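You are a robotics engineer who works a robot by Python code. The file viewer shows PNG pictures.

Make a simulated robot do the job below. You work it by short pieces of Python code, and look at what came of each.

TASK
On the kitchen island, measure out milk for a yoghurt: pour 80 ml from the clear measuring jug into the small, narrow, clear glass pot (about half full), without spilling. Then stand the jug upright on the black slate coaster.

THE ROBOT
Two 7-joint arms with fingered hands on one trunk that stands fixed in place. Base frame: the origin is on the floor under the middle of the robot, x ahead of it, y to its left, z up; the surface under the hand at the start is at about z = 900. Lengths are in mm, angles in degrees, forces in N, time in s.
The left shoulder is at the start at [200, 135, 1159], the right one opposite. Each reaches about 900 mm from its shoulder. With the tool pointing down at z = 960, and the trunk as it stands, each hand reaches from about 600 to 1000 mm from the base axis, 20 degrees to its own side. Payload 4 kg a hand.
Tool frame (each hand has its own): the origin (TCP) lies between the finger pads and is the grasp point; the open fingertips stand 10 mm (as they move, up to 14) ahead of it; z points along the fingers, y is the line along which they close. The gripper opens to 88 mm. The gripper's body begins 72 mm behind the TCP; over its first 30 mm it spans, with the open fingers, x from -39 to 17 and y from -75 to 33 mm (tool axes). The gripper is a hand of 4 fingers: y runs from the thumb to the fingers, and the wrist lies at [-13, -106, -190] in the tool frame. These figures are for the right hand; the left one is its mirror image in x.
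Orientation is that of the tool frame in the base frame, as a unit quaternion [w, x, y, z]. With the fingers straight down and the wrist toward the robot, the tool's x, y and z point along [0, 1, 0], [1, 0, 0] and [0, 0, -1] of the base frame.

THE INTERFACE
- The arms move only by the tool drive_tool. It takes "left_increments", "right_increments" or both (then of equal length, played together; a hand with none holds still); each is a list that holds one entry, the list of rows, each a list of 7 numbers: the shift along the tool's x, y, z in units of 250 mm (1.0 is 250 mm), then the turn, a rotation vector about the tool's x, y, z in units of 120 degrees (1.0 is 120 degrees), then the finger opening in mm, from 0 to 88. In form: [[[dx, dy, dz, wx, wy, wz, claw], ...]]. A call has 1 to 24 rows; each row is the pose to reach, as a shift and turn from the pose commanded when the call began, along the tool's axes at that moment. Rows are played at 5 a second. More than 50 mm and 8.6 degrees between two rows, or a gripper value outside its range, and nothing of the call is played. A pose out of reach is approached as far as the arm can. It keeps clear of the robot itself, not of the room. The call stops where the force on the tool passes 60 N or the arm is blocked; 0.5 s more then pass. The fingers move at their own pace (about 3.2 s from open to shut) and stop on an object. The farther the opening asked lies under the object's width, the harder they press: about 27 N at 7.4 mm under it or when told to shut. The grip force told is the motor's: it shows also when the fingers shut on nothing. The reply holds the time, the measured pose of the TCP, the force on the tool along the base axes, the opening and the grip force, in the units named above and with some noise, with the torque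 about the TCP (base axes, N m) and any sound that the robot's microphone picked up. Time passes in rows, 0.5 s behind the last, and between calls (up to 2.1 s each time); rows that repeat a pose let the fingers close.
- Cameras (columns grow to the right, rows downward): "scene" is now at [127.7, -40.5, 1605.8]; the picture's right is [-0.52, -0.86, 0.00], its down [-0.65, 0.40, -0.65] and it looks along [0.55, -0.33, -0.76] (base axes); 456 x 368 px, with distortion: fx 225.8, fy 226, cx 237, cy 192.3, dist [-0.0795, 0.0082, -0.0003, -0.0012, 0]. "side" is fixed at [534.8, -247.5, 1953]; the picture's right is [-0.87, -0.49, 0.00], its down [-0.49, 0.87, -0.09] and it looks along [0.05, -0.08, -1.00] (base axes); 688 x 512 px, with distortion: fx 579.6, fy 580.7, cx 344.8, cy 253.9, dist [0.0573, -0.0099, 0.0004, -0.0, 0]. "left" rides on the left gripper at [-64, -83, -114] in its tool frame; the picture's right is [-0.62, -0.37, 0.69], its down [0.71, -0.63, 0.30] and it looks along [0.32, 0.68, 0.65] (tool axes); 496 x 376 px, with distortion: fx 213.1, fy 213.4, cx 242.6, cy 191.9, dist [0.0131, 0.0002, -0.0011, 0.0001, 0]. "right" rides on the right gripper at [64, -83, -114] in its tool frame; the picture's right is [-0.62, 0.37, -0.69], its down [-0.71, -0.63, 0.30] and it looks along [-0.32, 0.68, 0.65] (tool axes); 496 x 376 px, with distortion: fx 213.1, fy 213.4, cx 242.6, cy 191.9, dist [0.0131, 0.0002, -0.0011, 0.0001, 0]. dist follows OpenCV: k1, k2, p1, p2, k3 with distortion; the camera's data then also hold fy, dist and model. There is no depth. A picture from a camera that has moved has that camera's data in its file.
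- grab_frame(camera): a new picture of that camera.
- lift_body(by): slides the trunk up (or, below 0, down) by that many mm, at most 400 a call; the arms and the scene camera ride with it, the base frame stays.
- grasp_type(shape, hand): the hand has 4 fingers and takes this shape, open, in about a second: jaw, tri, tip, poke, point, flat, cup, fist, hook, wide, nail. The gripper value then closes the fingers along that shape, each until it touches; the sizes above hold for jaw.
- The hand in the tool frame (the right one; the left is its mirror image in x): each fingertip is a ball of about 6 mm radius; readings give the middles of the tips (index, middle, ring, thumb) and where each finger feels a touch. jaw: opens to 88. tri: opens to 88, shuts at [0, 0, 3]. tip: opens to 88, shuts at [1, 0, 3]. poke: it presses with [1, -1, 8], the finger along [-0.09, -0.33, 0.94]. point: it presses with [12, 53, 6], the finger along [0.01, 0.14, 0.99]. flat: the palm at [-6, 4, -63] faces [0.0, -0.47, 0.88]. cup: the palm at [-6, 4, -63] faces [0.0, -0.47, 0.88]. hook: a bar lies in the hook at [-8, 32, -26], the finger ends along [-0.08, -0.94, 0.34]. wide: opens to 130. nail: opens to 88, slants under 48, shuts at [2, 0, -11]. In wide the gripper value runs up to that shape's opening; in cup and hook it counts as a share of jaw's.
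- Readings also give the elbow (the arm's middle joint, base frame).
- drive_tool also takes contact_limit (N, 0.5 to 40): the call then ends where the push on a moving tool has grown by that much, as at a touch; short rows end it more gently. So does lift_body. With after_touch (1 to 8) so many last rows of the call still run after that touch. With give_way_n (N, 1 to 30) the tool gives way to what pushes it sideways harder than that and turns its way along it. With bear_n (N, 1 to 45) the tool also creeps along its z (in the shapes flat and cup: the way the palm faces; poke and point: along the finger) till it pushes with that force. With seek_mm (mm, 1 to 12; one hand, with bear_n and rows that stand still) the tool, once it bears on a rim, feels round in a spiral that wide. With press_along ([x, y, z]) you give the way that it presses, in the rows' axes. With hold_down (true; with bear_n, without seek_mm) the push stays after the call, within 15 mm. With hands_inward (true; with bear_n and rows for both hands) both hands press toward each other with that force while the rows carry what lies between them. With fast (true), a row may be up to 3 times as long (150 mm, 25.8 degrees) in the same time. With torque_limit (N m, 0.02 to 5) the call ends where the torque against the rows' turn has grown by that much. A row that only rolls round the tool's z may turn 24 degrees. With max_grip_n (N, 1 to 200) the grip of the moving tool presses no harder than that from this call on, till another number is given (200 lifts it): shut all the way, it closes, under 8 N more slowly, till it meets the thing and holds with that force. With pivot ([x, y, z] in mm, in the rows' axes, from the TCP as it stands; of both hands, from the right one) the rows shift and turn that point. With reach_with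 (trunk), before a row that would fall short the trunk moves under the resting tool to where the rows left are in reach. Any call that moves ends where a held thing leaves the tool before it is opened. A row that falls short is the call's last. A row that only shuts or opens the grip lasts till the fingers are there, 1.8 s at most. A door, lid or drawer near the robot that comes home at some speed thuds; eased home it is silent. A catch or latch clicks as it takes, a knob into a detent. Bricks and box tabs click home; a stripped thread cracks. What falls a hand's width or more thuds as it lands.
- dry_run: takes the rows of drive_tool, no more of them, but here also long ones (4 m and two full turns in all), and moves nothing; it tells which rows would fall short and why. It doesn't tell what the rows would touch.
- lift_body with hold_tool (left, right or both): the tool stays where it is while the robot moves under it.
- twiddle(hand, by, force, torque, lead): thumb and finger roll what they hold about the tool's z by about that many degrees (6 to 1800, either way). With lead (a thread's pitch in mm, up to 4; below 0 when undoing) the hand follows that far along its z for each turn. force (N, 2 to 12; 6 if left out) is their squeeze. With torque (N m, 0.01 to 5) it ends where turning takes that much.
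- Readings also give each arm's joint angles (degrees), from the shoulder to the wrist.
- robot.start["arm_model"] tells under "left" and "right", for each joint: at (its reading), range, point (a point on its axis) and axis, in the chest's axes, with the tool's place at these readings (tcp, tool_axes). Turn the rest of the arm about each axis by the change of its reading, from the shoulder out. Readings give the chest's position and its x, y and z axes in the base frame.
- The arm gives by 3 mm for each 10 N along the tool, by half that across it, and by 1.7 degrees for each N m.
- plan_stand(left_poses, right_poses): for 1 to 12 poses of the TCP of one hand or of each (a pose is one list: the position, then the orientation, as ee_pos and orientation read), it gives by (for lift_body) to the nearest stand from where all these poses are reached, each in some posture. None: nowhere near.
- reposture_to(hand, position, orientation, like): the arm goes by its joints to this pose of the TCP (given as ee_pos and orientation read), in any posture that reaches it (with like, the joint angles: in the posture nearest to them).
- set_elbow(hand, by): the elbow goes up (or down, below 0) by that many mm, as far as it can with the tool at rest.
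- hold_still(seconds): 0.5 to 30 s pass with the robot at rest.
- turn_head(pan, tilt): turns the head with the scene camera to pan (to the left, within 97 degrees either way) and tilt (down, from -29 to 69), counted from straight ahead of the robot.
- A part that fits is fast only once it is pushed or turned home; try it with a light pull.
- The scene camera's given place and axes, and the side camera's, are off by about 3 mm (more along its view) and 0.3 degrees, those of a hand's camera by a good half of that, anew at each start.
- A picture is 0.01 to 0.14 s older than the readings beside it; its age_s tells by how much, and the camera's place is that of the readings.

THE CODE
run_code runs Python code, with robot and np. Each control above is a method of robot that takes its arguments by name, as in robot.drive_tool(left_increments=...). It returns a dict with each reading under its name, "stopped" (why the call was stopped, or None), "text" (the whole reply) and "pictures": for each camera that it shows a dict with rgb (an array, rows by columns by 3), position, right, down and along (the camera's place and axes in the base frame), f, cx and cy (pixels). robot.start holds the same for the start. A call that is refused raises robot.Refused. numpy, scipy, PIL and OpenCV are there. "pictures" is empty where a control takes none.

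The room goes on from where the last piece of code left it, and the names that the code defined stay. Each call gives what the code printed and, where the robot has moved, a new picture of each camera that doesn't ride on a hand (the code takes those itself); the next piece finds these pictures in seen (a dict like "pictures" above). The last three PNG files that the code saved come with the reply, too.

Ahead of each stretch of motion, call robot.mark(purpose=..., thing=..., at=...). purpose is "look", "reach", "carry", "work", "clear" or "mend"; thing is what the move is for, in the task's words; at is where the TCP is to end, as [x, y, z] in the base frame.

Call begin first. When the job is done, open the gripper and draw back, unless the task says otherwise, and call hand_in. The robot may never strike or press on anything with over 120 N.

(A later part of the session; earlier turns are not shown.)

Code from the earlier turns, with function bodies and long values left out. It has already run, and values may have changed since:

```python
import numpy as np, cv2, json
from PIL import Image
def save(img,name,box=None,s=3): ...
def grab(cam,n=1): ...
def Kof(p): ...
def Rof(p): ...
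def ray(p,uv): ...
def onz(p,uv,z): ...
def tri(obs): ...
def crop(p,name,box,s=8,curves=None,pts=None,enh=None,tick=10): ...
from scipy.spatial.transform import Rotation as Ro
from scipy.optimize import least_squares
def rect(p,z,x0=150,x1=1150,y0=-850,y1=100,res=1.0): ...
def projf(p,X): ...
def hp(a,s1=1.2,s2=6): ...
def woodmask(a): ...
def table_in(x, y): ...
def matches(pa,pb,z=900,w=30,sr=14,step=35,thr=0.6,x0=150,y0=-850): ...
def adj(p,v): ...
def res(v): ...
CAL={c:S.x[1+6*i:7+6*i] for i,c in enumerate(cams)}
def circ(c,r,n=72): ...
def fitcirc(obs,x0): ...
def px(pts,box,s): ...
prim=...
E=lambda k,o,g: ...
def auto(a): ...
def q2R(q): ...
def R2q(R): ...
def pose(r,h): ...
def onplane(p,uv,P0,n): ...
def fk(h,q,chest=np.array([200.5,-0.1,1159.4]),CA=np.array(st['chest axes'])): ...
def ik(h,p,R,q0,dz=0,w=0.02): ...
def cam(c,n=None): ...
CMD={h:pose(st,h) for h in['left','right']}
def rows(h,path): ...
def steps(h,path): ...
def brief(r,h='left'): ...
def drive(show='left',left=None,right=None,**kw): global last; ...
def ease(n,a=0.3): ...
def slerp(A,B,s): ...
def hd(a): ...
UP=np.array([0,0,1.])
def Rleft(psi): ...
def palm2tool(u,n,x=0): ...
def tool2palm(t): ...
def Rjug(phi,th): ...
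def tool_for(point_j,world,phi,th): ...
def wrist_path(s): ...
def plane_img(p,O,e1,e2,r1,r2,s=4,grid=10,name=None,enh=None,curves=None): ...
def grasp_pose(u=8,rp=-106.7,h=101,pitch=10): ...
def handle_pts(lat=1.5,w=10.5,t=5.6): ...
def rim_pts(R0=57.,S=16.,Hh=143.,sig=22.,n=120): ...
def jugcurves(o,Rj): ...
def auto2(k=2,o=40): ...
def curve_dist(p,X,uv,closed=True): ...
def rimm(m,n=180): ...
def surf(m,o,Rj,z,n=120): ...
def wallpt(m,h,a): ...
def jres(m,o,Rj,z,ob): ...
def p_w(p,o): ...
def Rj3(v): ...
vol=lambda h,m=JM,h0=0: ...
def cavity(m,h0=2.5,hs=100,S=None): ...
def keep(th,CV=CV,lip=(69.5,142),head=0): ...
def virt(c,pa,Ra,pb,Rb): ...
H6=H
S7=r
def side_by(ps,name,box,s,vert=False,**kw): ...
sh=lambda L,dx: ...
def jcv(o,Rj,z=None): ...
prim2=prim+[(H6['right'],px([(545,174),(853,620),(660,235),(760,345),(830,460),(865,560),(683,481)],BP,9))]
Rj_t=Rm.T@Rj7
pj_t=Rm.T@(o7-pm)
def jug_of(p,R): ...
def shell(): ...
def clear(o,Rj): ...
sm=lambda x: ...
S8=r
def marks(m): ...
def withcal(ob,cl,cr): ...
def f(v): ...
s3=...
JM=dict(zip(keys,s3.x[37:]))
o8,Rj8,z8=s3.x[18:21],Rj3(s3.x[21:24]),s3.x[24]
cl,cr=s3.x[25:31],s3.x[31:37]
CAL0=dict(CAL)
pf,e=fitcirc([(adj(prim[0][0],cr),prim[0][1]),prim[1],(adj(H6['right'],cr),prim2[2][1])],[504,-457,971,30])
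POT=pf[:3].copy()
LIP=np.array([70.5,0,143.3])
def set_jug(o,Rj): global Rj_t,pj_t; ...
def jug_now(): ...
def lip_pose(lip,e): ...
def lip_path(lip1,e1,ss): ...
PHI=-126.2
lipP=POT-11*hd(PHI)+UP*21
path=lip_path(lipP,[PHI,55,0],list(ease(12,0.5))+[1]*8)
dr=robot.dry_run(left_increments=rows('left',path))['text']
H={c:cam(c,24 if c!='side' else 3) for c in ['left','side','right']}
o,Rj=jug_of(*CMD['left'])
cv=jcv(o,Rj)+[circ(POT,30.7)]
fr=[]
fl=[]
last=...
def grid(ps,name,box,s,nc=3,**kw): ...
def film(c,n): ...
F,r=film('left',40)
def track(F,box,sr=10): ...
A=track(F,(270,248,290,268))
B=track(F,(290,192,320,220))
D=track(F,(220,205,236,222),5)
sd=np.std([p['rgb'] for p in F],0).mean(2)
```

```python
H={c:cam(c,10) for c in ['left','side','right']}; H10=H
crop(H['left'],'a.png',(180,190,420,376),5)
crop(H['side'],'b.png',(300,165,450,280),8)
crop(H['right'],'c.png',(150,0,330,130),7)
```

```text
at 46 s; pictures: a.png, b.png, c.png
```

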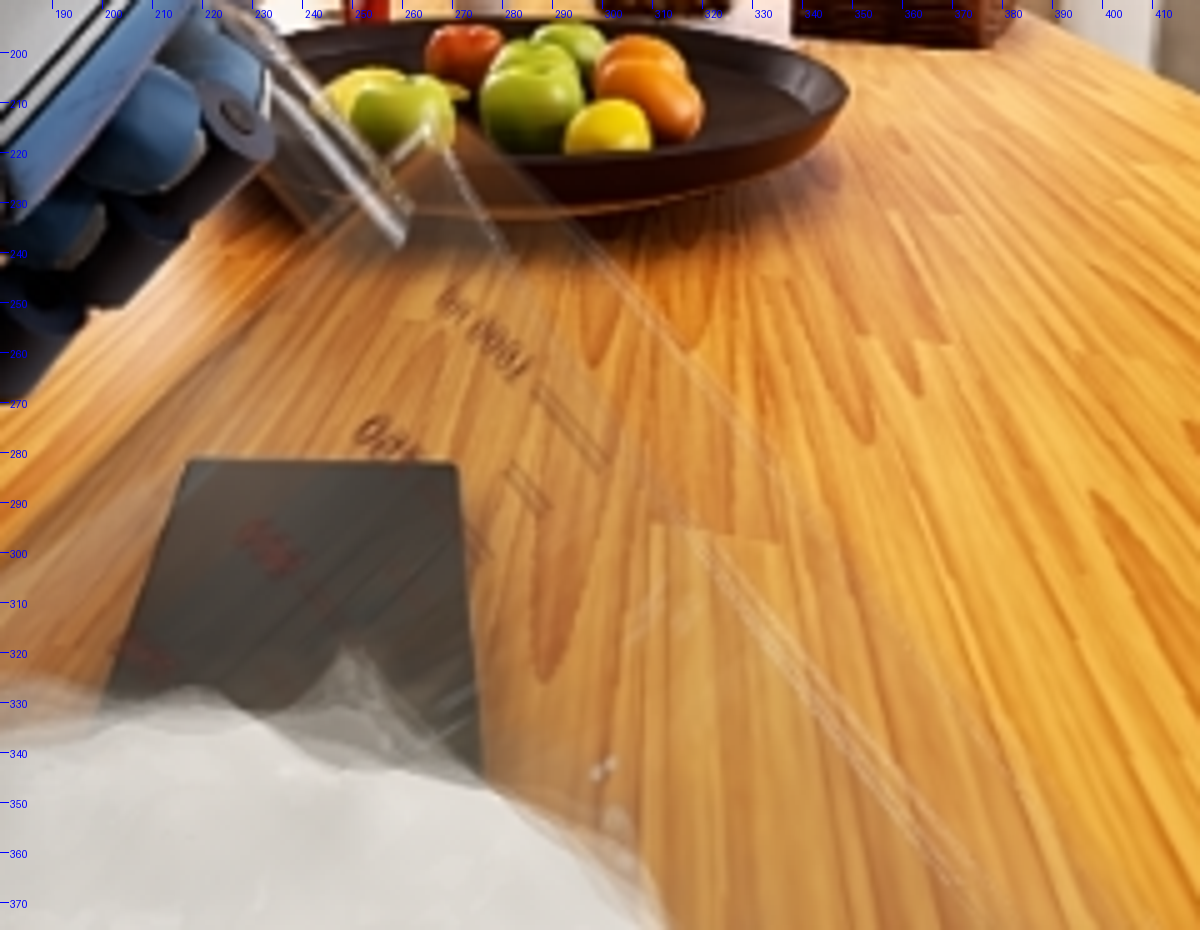

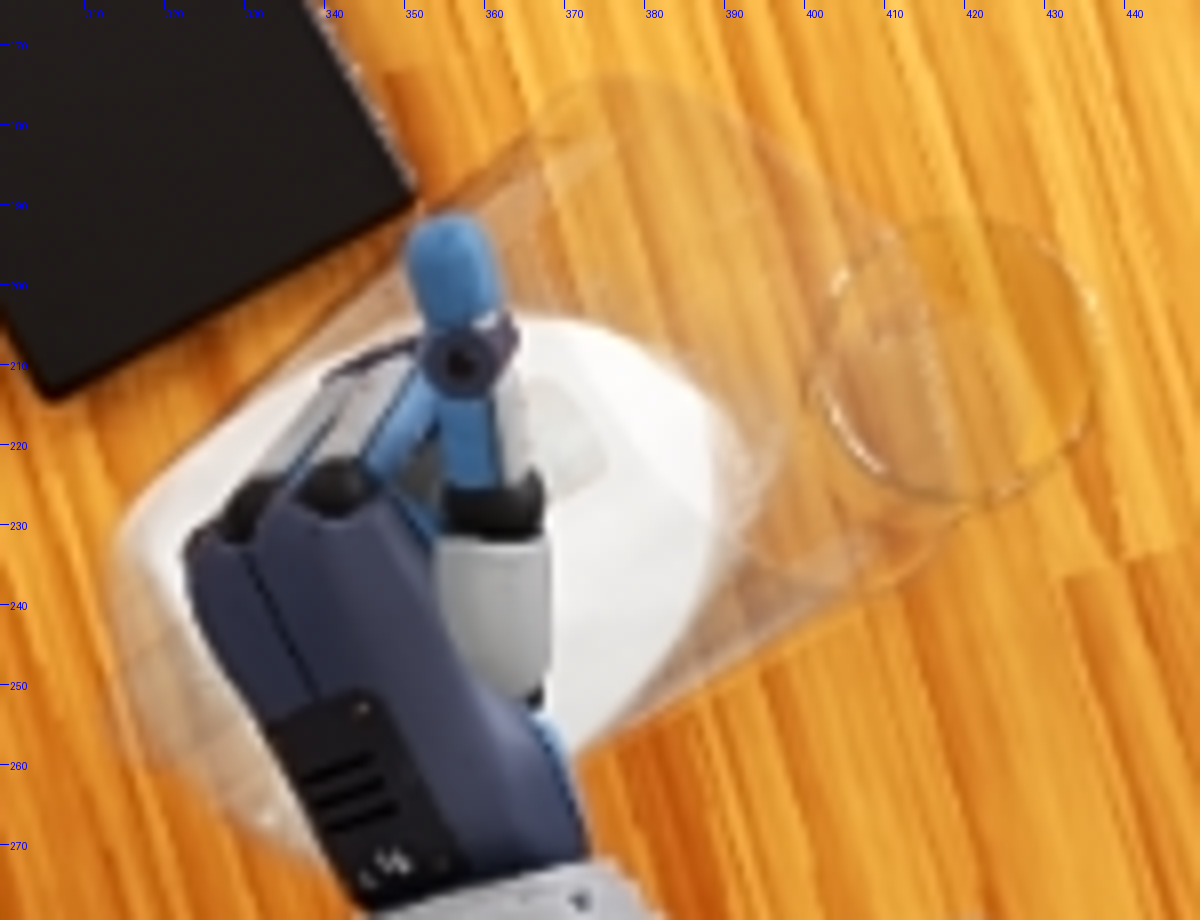

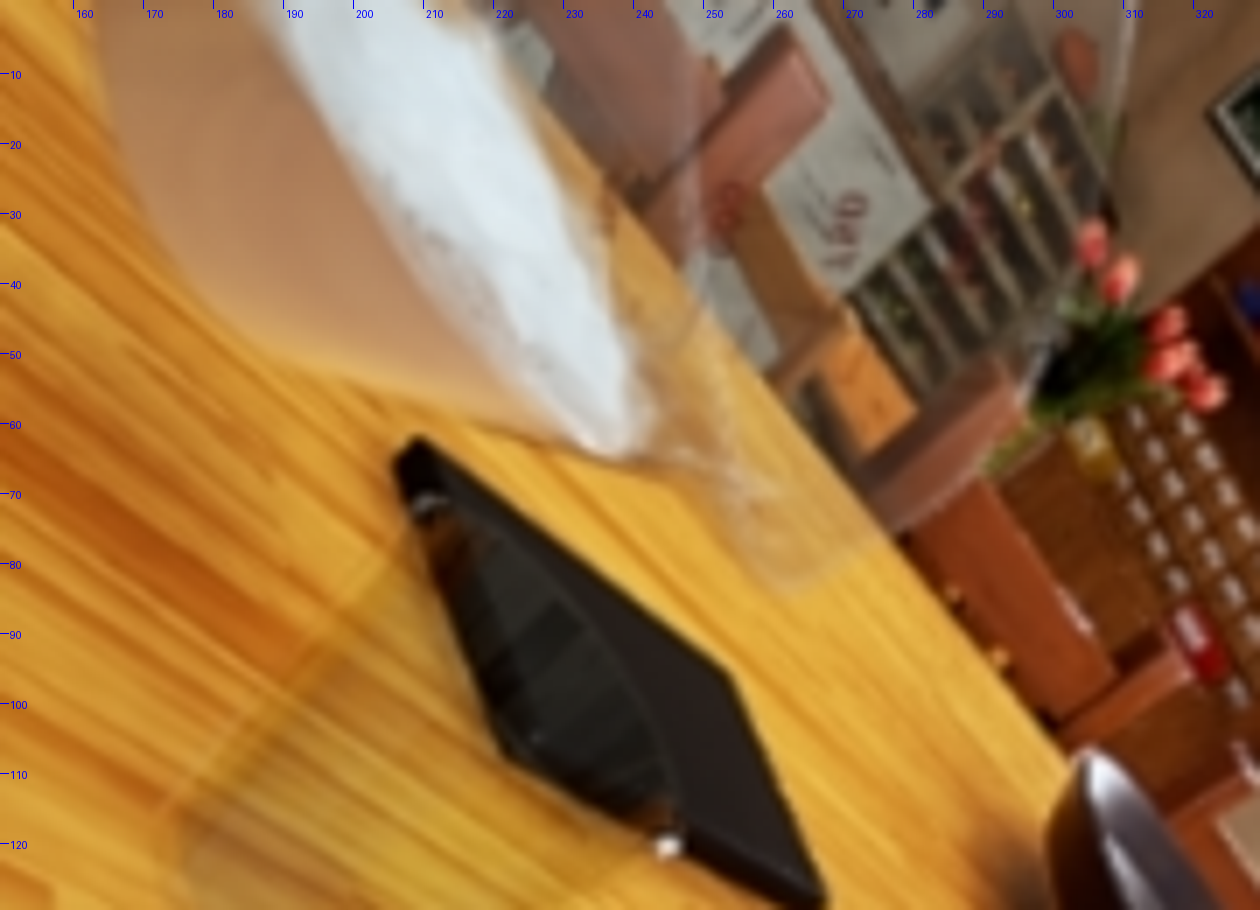

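```python
def fitpose(ob,z0=None):
    o,Rj=jug_of(*CMD['left']); e=Ro.from_matrix(Rj).as_euler('ZYX',degrees=True)
    s=least_squares(lambda v:np.r_[jres(JM,v[:3],Rj3(v[3:6]),v[6],ob),(v[6]-(z0 or 980))*1e-3],np.r_[o,e,z0 or 980],loss='soft_l1',x_scale='jac')
    o,Rj=s.x[:3],Rj3(s.x[3:6]); lip=o+Rj@LIP; pm,Rm=pose(last,'left')
    print('euler',s.x[3:6].round(2),'lip-POT along,left,up',np.round([(lip-POT)@hd(PHI),(lip-POT)@hd(PHI+90),(lip-POT)[2]],1),'level-lip',round(s.x[6]-lip[2],1),'res',np.abs(s.fun).mean().round(2))
    print(' bar in palm (x,u,n):',tool2palm(((np.array([[-94.5,1.5,115],[-93.3,1.5,85],[-92.3,1.5,60],[-70,1.5,130]])@Rj.T+o)-pm)@Rm).round(1).tolist())
    return o,Rj,s.x[6]
bL=(180,190);bS=(300,165);bR=(150,0)
obs10=dict(rim=[(H10['left'],px([(432,130),(455,170),(503,247),(700,545),(800,690),(960,885),(520,180),(640,305),(770,470),(900,625),(1010,770)],bL,5)),
(H10['side'],px([(630,75),(570,92),(535,130),(720,105),(800,165),(890,232),(920,320),(935,410),(952,505),(925,565),(860,598),(790,580),(700,510),(610,400),(565,325)],bS,8)),
(H10['right'],px([(690,60),(690,200),(710,370),(745,515),(785,590),(880,540),(1010,430),(1060,320),(1105,170),(1128,40)],bR,7))],
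bot=[(H10['side'],px([(108,580),(125,710),(200,810),(300,865)],bS,8)),(H10['right'],px([(92,10),(108,130),(160,250),(240,340)],bR,7))],
marks=[(H10['left'],{k:px(v,bL,5) for k,v in {'999l':(535,389),'999e':(608,470),'875s':(508,467),'875e':(550,514),'750e':(487,563)}.items()})])
o10,Rj10,_=fitpose(obs10)
for o,Rj,S_ in((s3.x[11:14],Rj3(s3.x[14:17]),S7),(o8,Rj8,S8)):
    pm,Rm=pose(S_,'left'); print(tool2palm(((np.array([[-94.5,1.5,115],[-93.3,1.5,85],[-92.3,1.5,60],[-70,1.5,130]])@Rj.T+o)-pm)@Rm).round(1).tolist())
cv=jcv(o10,Rj10)+[circ(POT,30.7)]
crop(H['left'],'a.png',(180,190,420,376),4,curves=cv)
crop(H['side'],'b.png',(300,165,450,280),6,curves=cv)
crop(H['right'],'c.png',(150,0,330,130),5,curves=cv)
```

```text
euler [-116.36   50.3     1.44] lip-POT along,left,up [-8.4 22.1 29.8] level-lip -18.1 res 1.16
 bar in palm (x,u,n): [[0.5, 5.4, 4.1], [29.7, 0.3, -0.4], [54.1, -3.9, -4.2], [-10.3, 2.8, 30.6]]
[[-4.7, 3.2, 7.2], [24.6, 3.2, 0.6], [49.0, 3.2, -4.8], [-13.3, -5.4, 33.2]]
[[-4.7, 4.6, 6.4], [24.6, 3.1, 0.3], [49.1, 1.9, -4.7], [-14.0, -2.4, 32.7]]
at 46 s; pictures: a.png, b.png, c.png
```

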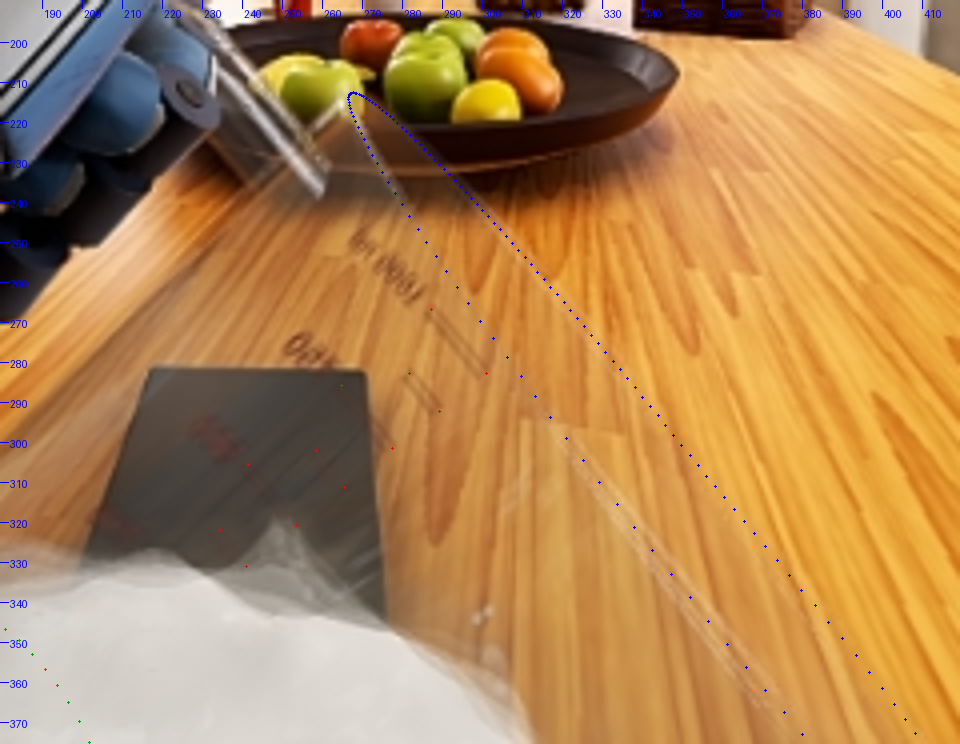

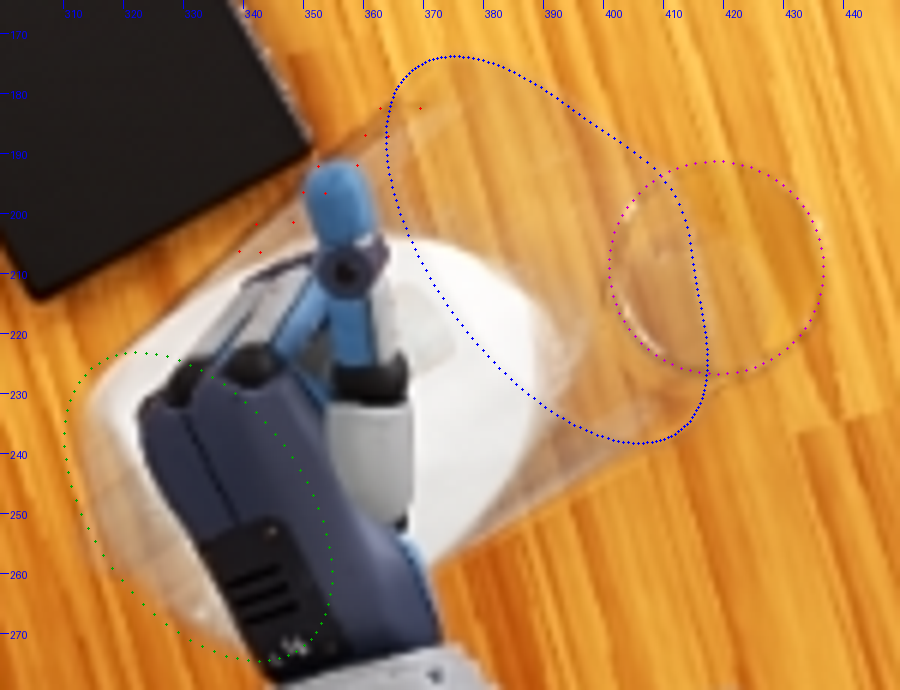

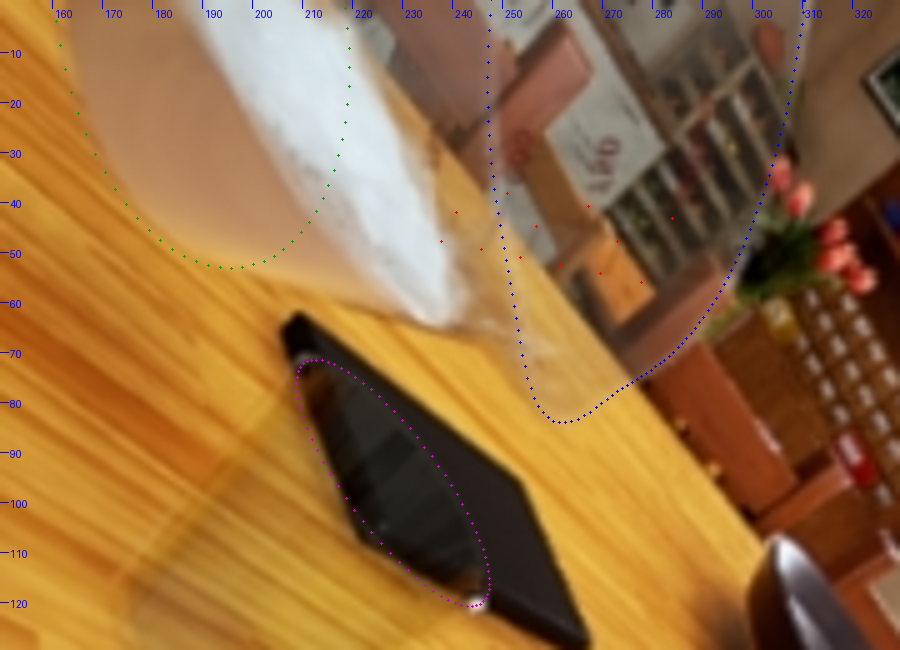

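```python
def tremor(n=8):
    F,_=film('left',n); g=[cv2.GaussianBlur(np.log(p['rgb'][...,1]+20),(0,0),.8) for p in F]; g=[a-cv2.GaussianBlur(a,(0,0),4) for a in g]
    sd=np.std(g,0)[205:376,200:400]; p=dict(F[-1]); p['rgb']=np.mean([q['rgb'] for q in F],0); return round(float(np.sort(sd.ravel())[-300:].mean()),4),p
set_jug(o10,Rj10); PHI=-120.
for th,up,n in((38,62,10),(22,95,10)):
    path=lip_path(POT-11*hd(PHI)+UP*up,[PHI,th,0],list(ease(n,0.5))+[1]*5)
    print([clear(*jug_of(p,R)) for p,R,g in path[:n+1:2]])
    assert min(min(clear(*jug_of(p,R))) for p,R,g in path)>12
    robot.mark(purpose="mend",thing="clear measuring jug, trembling in the hand",at=[float(x) for x in path[-1][0]])
    r=drive(left=path); tr,pl=tremor(); print('tremor',tr)
    if tr<0.02: break
H={'left':pl,'side':cam('side',1),'right':cam('right',6)}; H11=H
cv=jcv(*jug_of(*CMD['left']))+[circ(POT,30.7)]
crop(H['left'],'a.png',(180,190,420,376),5,curves=cv)
crop(H['side'],'b.png',(300,165,450,280),8,curves=cv)
crop(H['right'],'c.png',(150,0,330,130),7,curves=cv)
```

```text
[(np.float64(18.9), np.float64(21.1)), (np.float64(22.2), np.float64(22.1)), (np.float64(28.6), np.float64(24.3)), (np.float64(33.7), np.float64(27.0)), (np.float64(35.8), np.float64(28.5)), (np.float64(35.9), np.float64(28.6))]
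left err [-1.5  0.5  0.5] [ 0.14 -0.02 -0.22] stopped None
t: 48.8
left_ee_pos: [586.6, -375.3, 1091.3]
left_orientation: [0.534, 0.647, 0.469, -0.274]
left_ft_force: [0.0, 0.3, -4.9]
left_mean force: [-0.03, -0.19, -4.15]
left_ft_torque: [-0.11, -0.1, 0.01]
left_finger_gap: 0.0
left_finger_force: 27.3
left_shape: hook
left_fingertips: [[-6.4, -4.2, -52.8], [8.0, -2.0, -56.7], [22.6, -5.6, -61.7], [-43.0, 39.8, -34.7]]
left_touch: [[-7.8, -2.0, -55.1], [8.5, 0.2, -59.1], [23.2, -2.9, -63.2], [-16.3, -3.4, -60.0]]
left_joint angles: [-50.4, 46.4, 0.4, 115.3, 1.9, -74.0, 58.2]
left_elbow: [380.6, -86.6, 1383.0]
left joints allow a turn about the tool's z of: [160.0, -350.0]
chest position: [200.3, -1.2, 1158.8]
tremor 0.0164
at 49 s; pictures: scene, side, a.png, b.png, c.png
```

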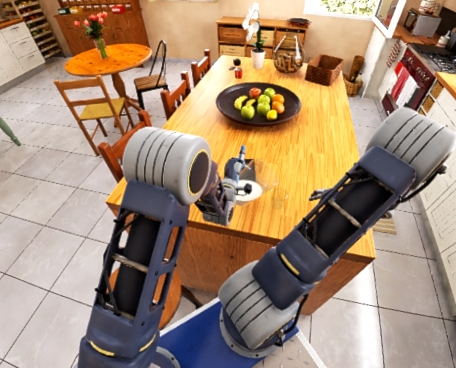

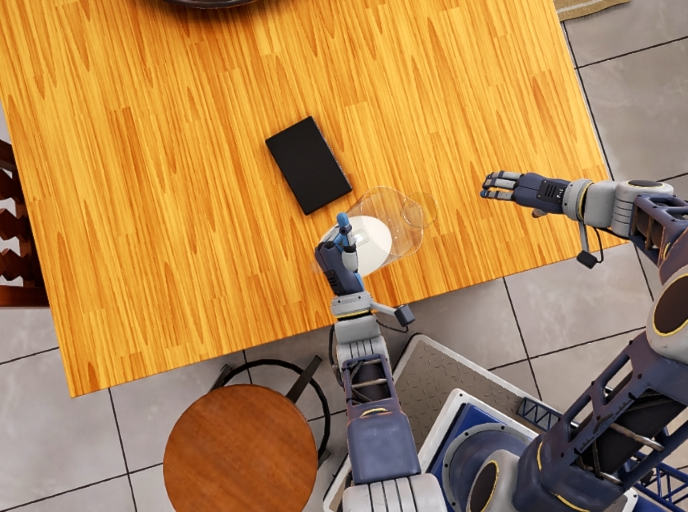

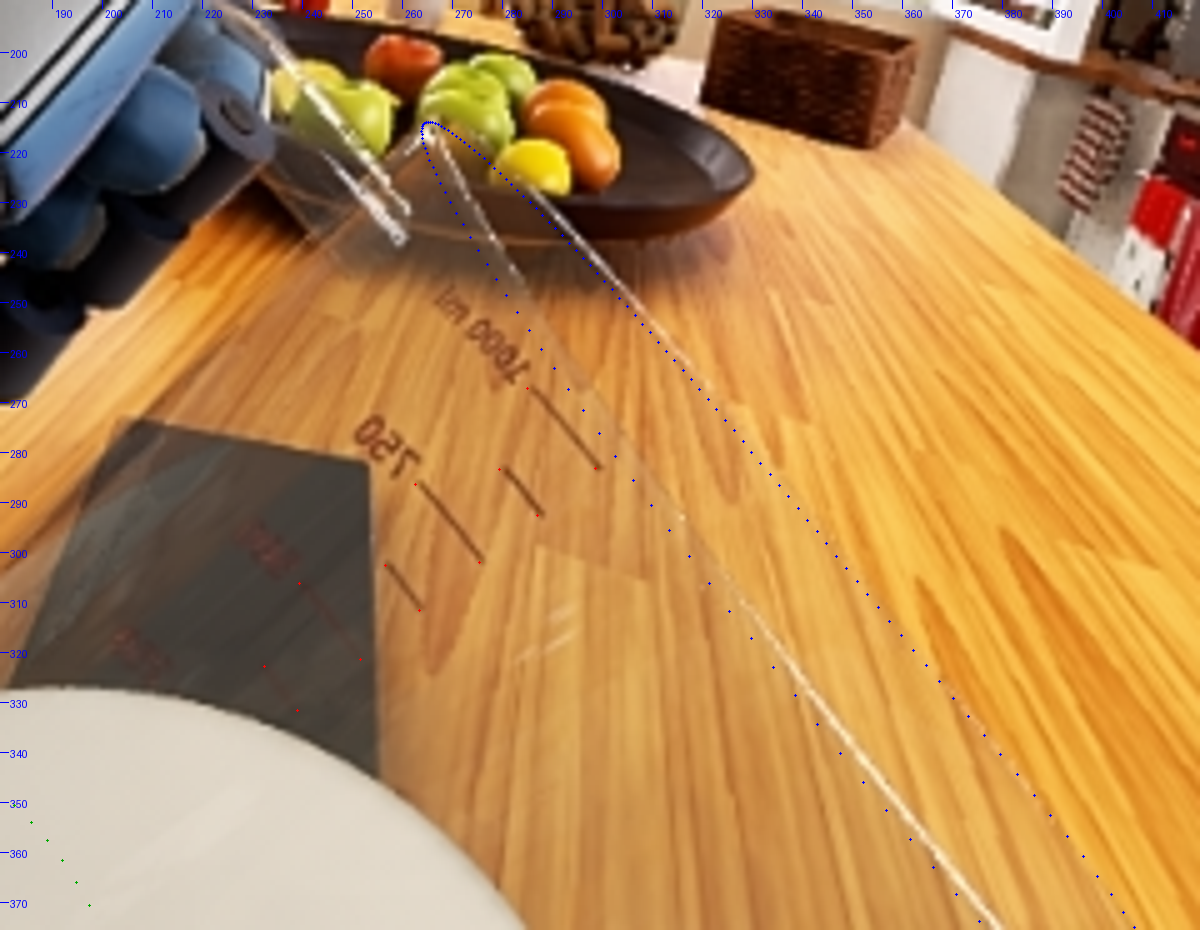

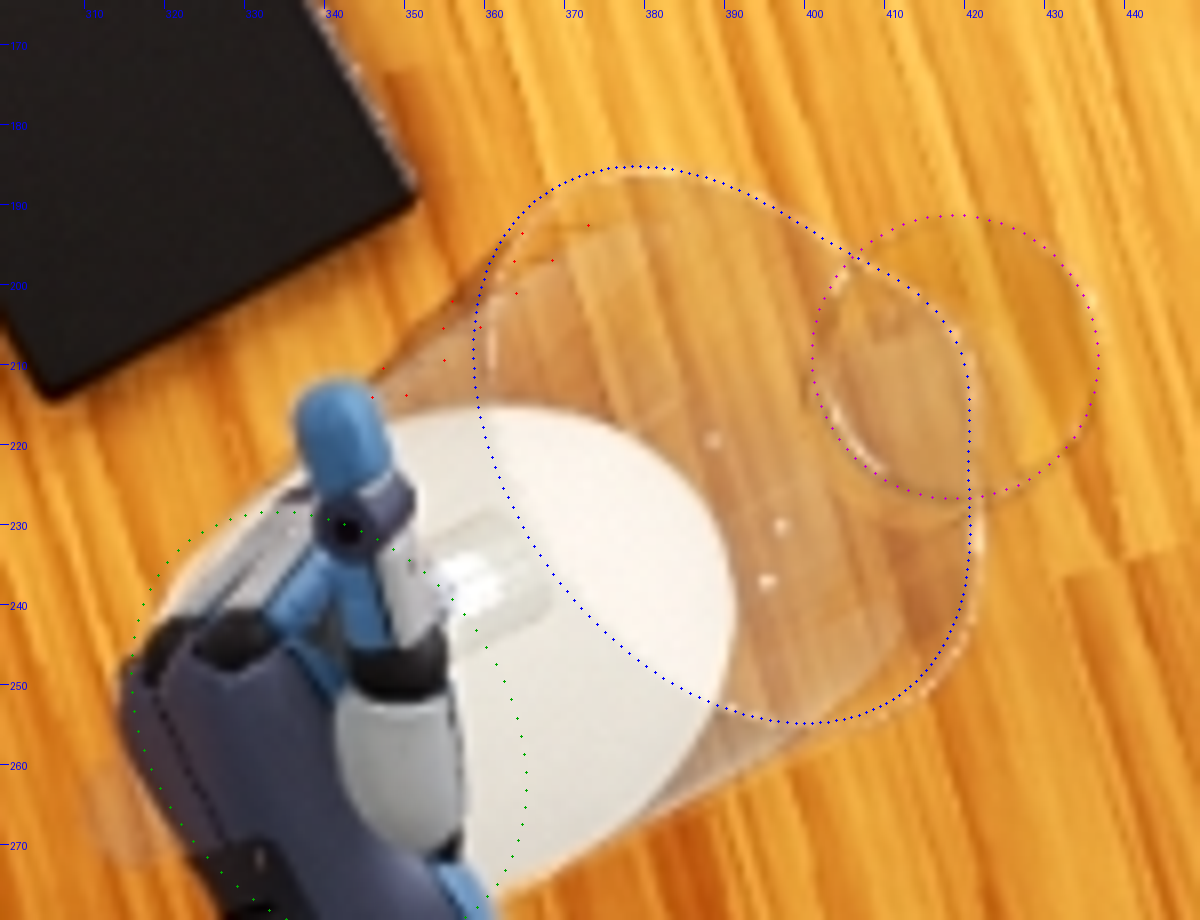

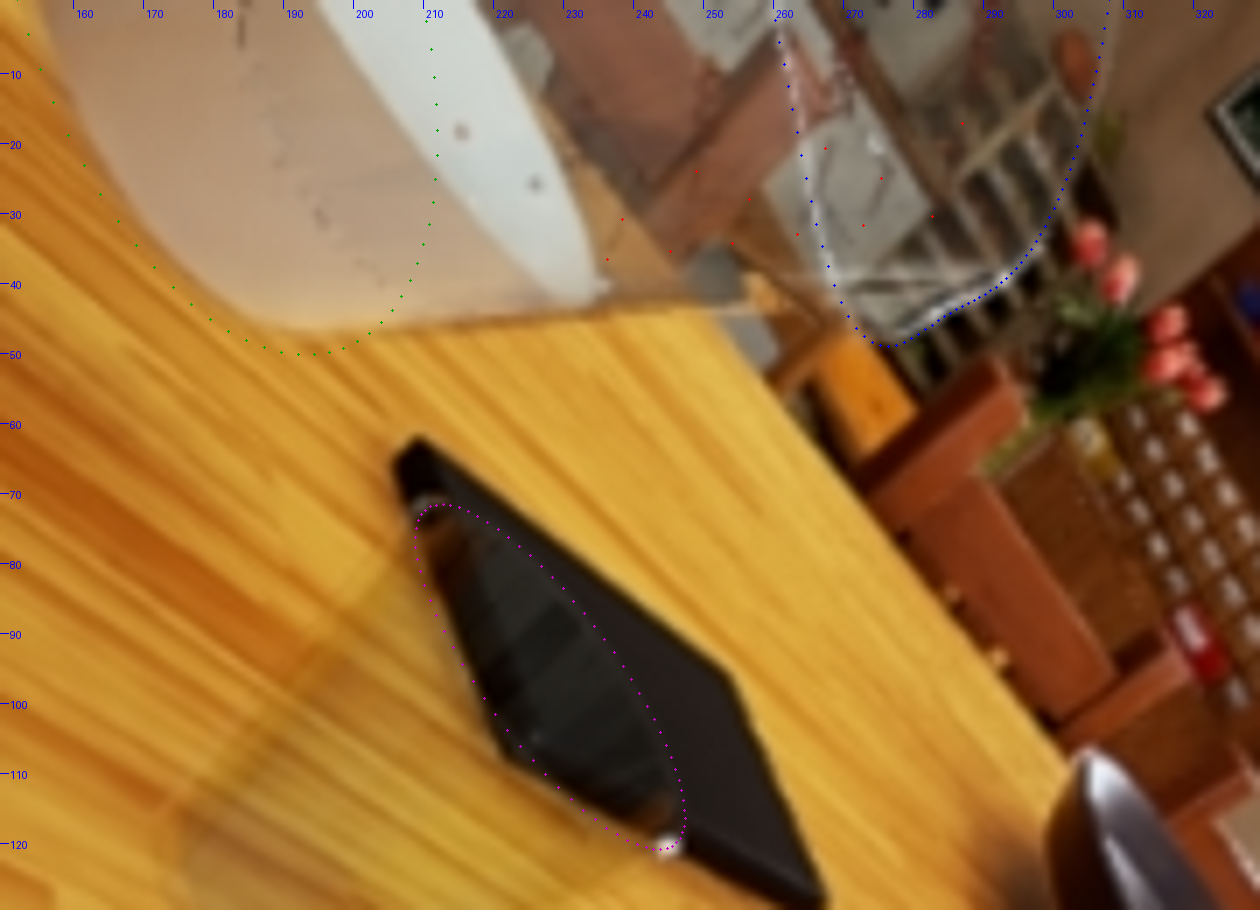

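```python
S11=last
obs11=dict(rim=[(H11['left'],px([(430,131),(465,188),(495,240),(520,280),(682,518),(790,660),(900,802),(985,912),(550,210),(630,300),(685,360),(900,625),(1060,820)],bL,5)),
(H11['side'],px([(640,172),(550,208),(492,320),(492,360),(760,198),(850,248),(965,335),(975,400),(980,520),(968,630),(925,695),(830,730),(730,712),(600,605),(520,480)],bS,8)),
(H11['right'],px([(783,40),(800,130),(815,215),(885,345),(935,312),(985,288),(1020,255),(1080,150),(1108,40)],bR,7))],
milk=[(H11['left'],px([(70,687),(200,700),(330,748),(440,825),(520,920)],bL,5)),(H11['side'],px([(500,405),(610,424),(700,490),(737,600),(715,720),(650,800),(400,420)],bS,8)),(H11['right'],px([(320,5),(420,160),(520,278),(570,305),(595,265),(560,160),(480,10)],bR,7))],
bot=[(H11['right'],px([(47,10),(80,110),(135,220),(215,300),(300,333)],bR,7))],
marks=[(H11['left'],{k:px(v,bL,5) for k,v in {'999l':(533,388),'999e':(604,471),'875s':(503,466),'875e':(545,517),'750l':(418,480),'750e':(485,563),'625s':(385,562),'625e':(424,611)}.items()})])
o11,Rj11,z11=fitpose(obs11,990)
def inhand(o,Rj,S_): pm,Rm=pose(S_,'left'); return Rm.T@(o-pm),Rm.T@Rj
A_=inhand(s3.x[11:14],Rj3(s3.x[14:17]),S7);B_=inhand(o8,Rj8,S8);C_=inhand(o11,Rj11,S11)
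for X,Y in((A_,B_),(B_,C_)): print('rot about jug axes',np.degrees(Ro.from_matrix(X[1].T@Y[1]).as_rotvec()).round(1))
for S_,X in((S7,A_),(S8,B_),(S11,C_)):
    print('tips in jug',((np.array(S_['left_fingertips'])-X[0])@X[1]).round(1).tolist()); print('touch in jug',((np.array(S_['left_touch'])-X[0])@X[1]).round(1).tolist())
CV=cavity(JM,h0=3.1)
def level_for(th,V):
    c,s_=np.cos(np.radians(th)),np.sin(np.radians(th)); z=CV[1]*c-CV[0]*s_; i=np.argsort(z); cs=np.cumsum(CV[2][i]); k=np.searchsorted(cs,V); w=CV[2][i[:k]]
    return z[i[k]]-(143*c-69.7*s_),(CV[0][i[:k]]@w/w.sum(),CV[1][i[:k]]@w/w.sum())
for th,V in((0,257),(38,257),(45,257),(50,257),(55,257),(59,257),(63,177)):
    l,(rc,hc)=level_for(th,V); m1=V*1.03e-3; m2=.414-.265; rc=(rc*m1-12*m2)/(m1+m2); hc=(hc*m1+66*m2)/(m1+m2); t=np.radians(th)
    print(th,round(l,1),[round(((rc+93)*np.cos(t)+(hc-hg)*np.sin(t))*(m1+m2)*9.81e-3,3) for hg in(110,95,70)])
cv=jcv(o11,Rj11,z11)+[circ(POT,30.7)]
crop(H['left'],'a.png',(180,190,420,376),4,curves=cv)
crop(H['side'],'b.png',(300,165,450,280),6,curves=cv)
crop(H['right'],'c.png',(150,0,330,130),5,curves=cv)
```

```text
euler [-118.94   38.68    0.92] lip-POT along,left,up [-10.3  -1.5  62.3] level-lip -41.1 res 0.71
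 bar in palm (x,u,n): [[-2.4, 2.4, 3.6], [26.8, -2.6, -1.2], [51.2, -6.7, -5.1], [-12.9, 0.3, 30.2]]
rot about jug axes [-2.3 -1.8  2.3]
rot about jug axes [-6.3 -4.1  6.7]
tips in jug [[-86.0, -2.3, 118.7], [-87.1, -0.8, 103.2], [-85.1, -0.9, 88.8], [-117.6, 38.5, 150.7]]
touch in jug [[-88.9, -0.7, 118.7], [-89.8, -0.6, 102.6], [-96.7, 11.5, 84.6], [-93.2, -9.9, 124.5]]
tips in jug [[-84.9, -3.8, 118.4], [-86.4, -1.7, 103.1], [-84.7, -3.6, 87.2], [-113.5, 36.4, 154.0]]
touch in jug [[-88.4, -4.1, 118.1], [-89.7, -1.6, 103.5], [-96.1, 9.3, 85.9], [-92.6, -11.3, 124.5]]
tips in jug [[-85.3, -2.5, 119.9], [-87.2, -0.4, 105.1], [-86.4, -3.4, 89.6], [-104.7, 35.7, 161.9]]
touch in jug [[-88.6, -2.4, 120.8], [-90.3, 0.0, 104.1], [-89.1, -2.0, 88.8], [-92.9, -8.0, 127.7]]
0 -106.4 [np.float64(0.361), np.float64(0.361), np.float64(0.361)]
38 -41.6 [np.float64(0.141), np.float64(0.179), np.float64(0.241)]
45 -27.5 [np.float64(0.095), np.float64(0.138), np.float64(0.21)]
50 -17.5 [np.float64(0.062), np.float64(0.108), np.float64(0.186)]
55 -7.9 [np.float64(0.029), np.float64(0.079), np.float64(0.162)]
59 -0.5 [np.float64(0.004), np.float64(0.056), np.float64(0.143)]
63 -0.9 [np.float64(-0.022), np.float64(0.022), np.float64(0.094)]
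at 49 s; pictures: a.png, b.png, c.png
```

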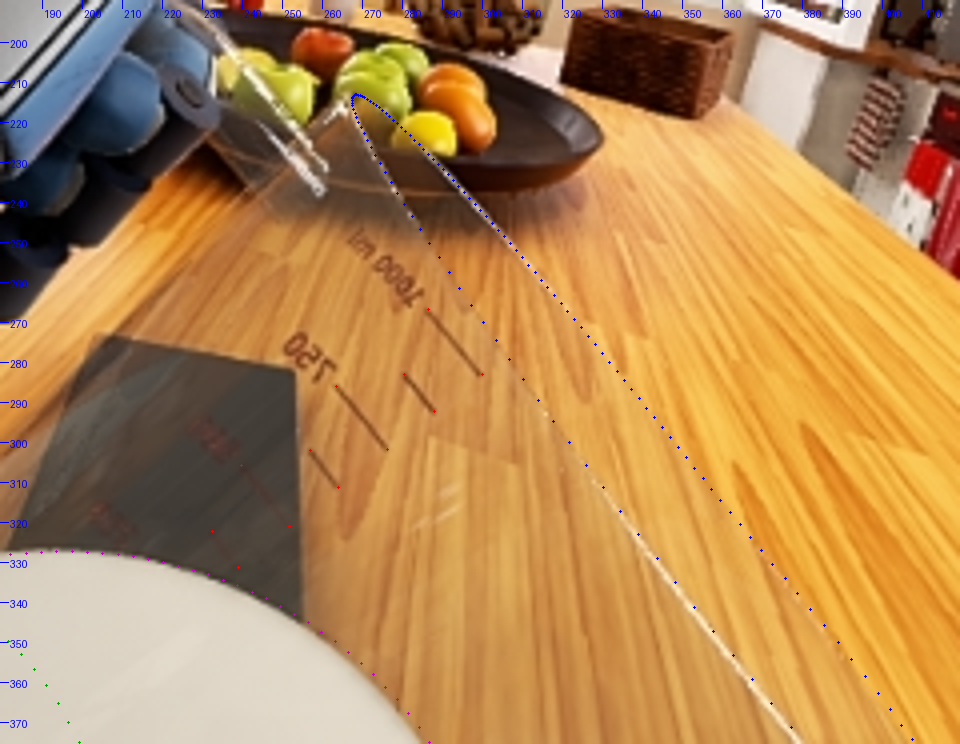

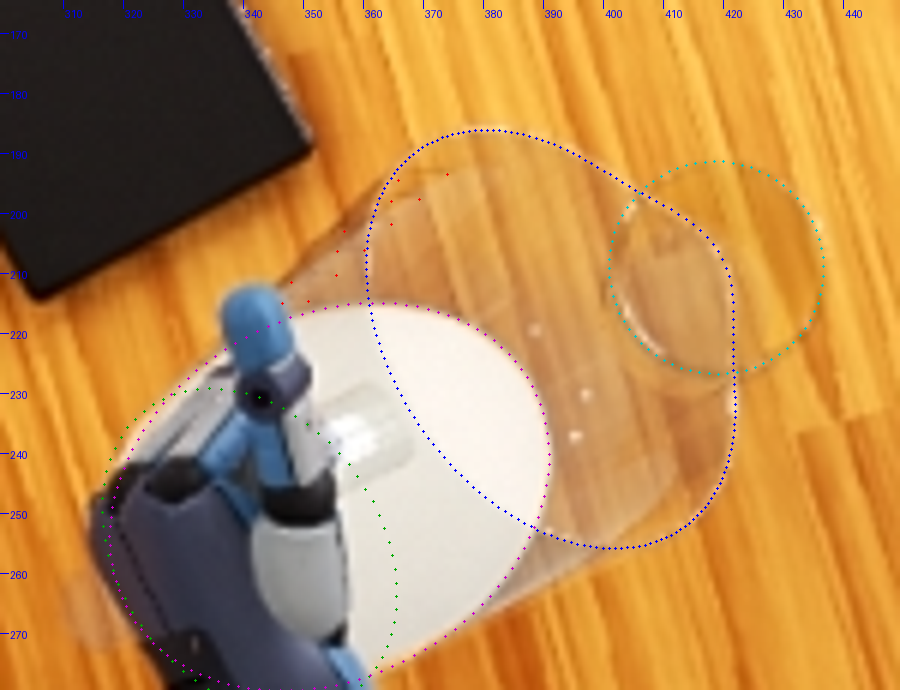

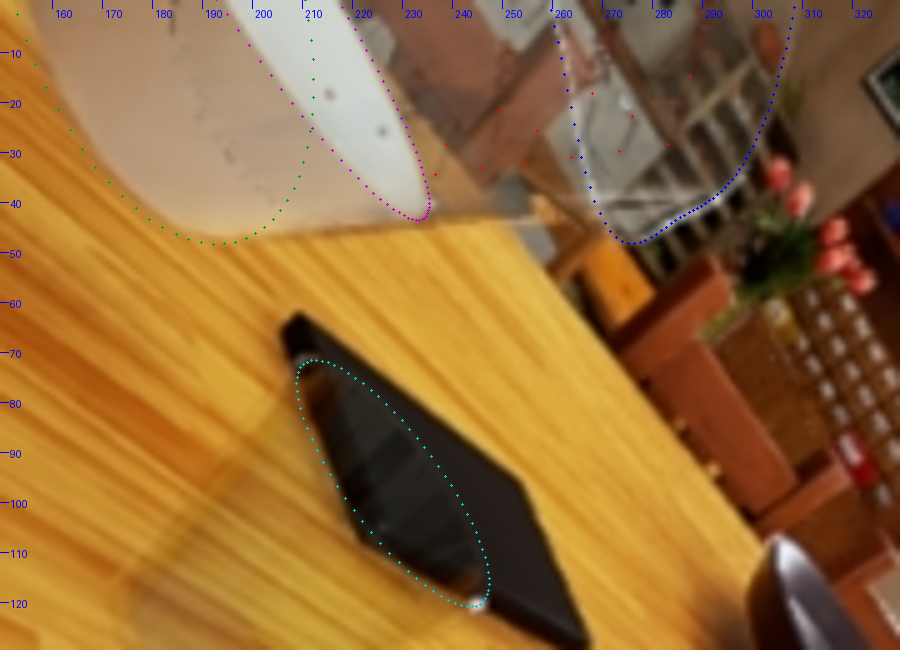

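```python
set_jug(o11,Rj11); PHI=-119.
lipP=POT-10*hd(PHI)+UP*21
path=lip_path(lipP,[PHI,54.5,0],list(ease(22,0.5))+[1]*2)
print([clear(*jug_of(p,R)) for p,R,g in path[::4]])
robot.mark(purpose="work",thing="pour 80 ml of milk from the jug into the small glass pot",at=[float(x) for x in path[-1][0]])
r=drive(left=path); S12=r; tr,pl=tremor(); print('tremor',tr)
H={'left':cam('left',1),'side':cam('side',1),'right':cam('right',2)}; H12=H
cv=jcv(*jug_of(*CMD['left']))+[circ(POT,30.7)]
crop(H['left'],'a.png',(180,190,420,376),5,curves=cv)
crop(H['side'],'b.png',(300,165,450,280),8,curves=cv)
crop(H['right'],'c.png',(150,0,330,160),7,curves=cv)
```

```text
[(np.float64(36.3), np.float64(30.2)), (np.float64(35.2), np.float64(29.1)), (np.float64(31.1), np.float64(26.5)), (np.float64(22.8), np.float64(23.7)), (np.float64(15.3), np.float64(22.0)), (np.float64(12.4), np.float64(21.5))]
left err [-0.1 -0.5  2. ] [-0.13  0.05 -0.14] stopped None
t: 53.9
left_ee_pos: [579.3, -394.5, 1076.5]
left_orientation: [0.482, 0.72, 0.469, -0.172]
left_ft_force: [0.4, -1.3, -3.0]
left_mean force: [0.22, -0.09, -4.15]
left_ft_torque: [-0.31, -0.04, 0.02]
left_finger_gap: 0.0
left_finger_force: 26.6
left_shape: hook
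left_fingertips: [[-6.4, -4.2, -52.8], [8.0, -2.0, -56.7], [22.6, -5.6, -61.7], [-43.0, 39.8, -34.7]]
left_touch: [[-8.0, -1.5, -54.3], [6.8, -1.0, -58.2], [22.7, -3.2, -63.6], [-18.1, -2.2, -58.1]]
left_joint angles: [-56.0, 45.3, -2.8, 113.5, 6.7, -65.2, 44.1]
left_elbow: [360.8, -100.7, 1385.9]
left joints allow a turn about the tool's z of: [180.0, -70.0]
chest position: [200.3, -1.2, 1158.8]
tremor 0.2366
at 54 s; pictures: scene, side, a.png, b.png, c.png
```

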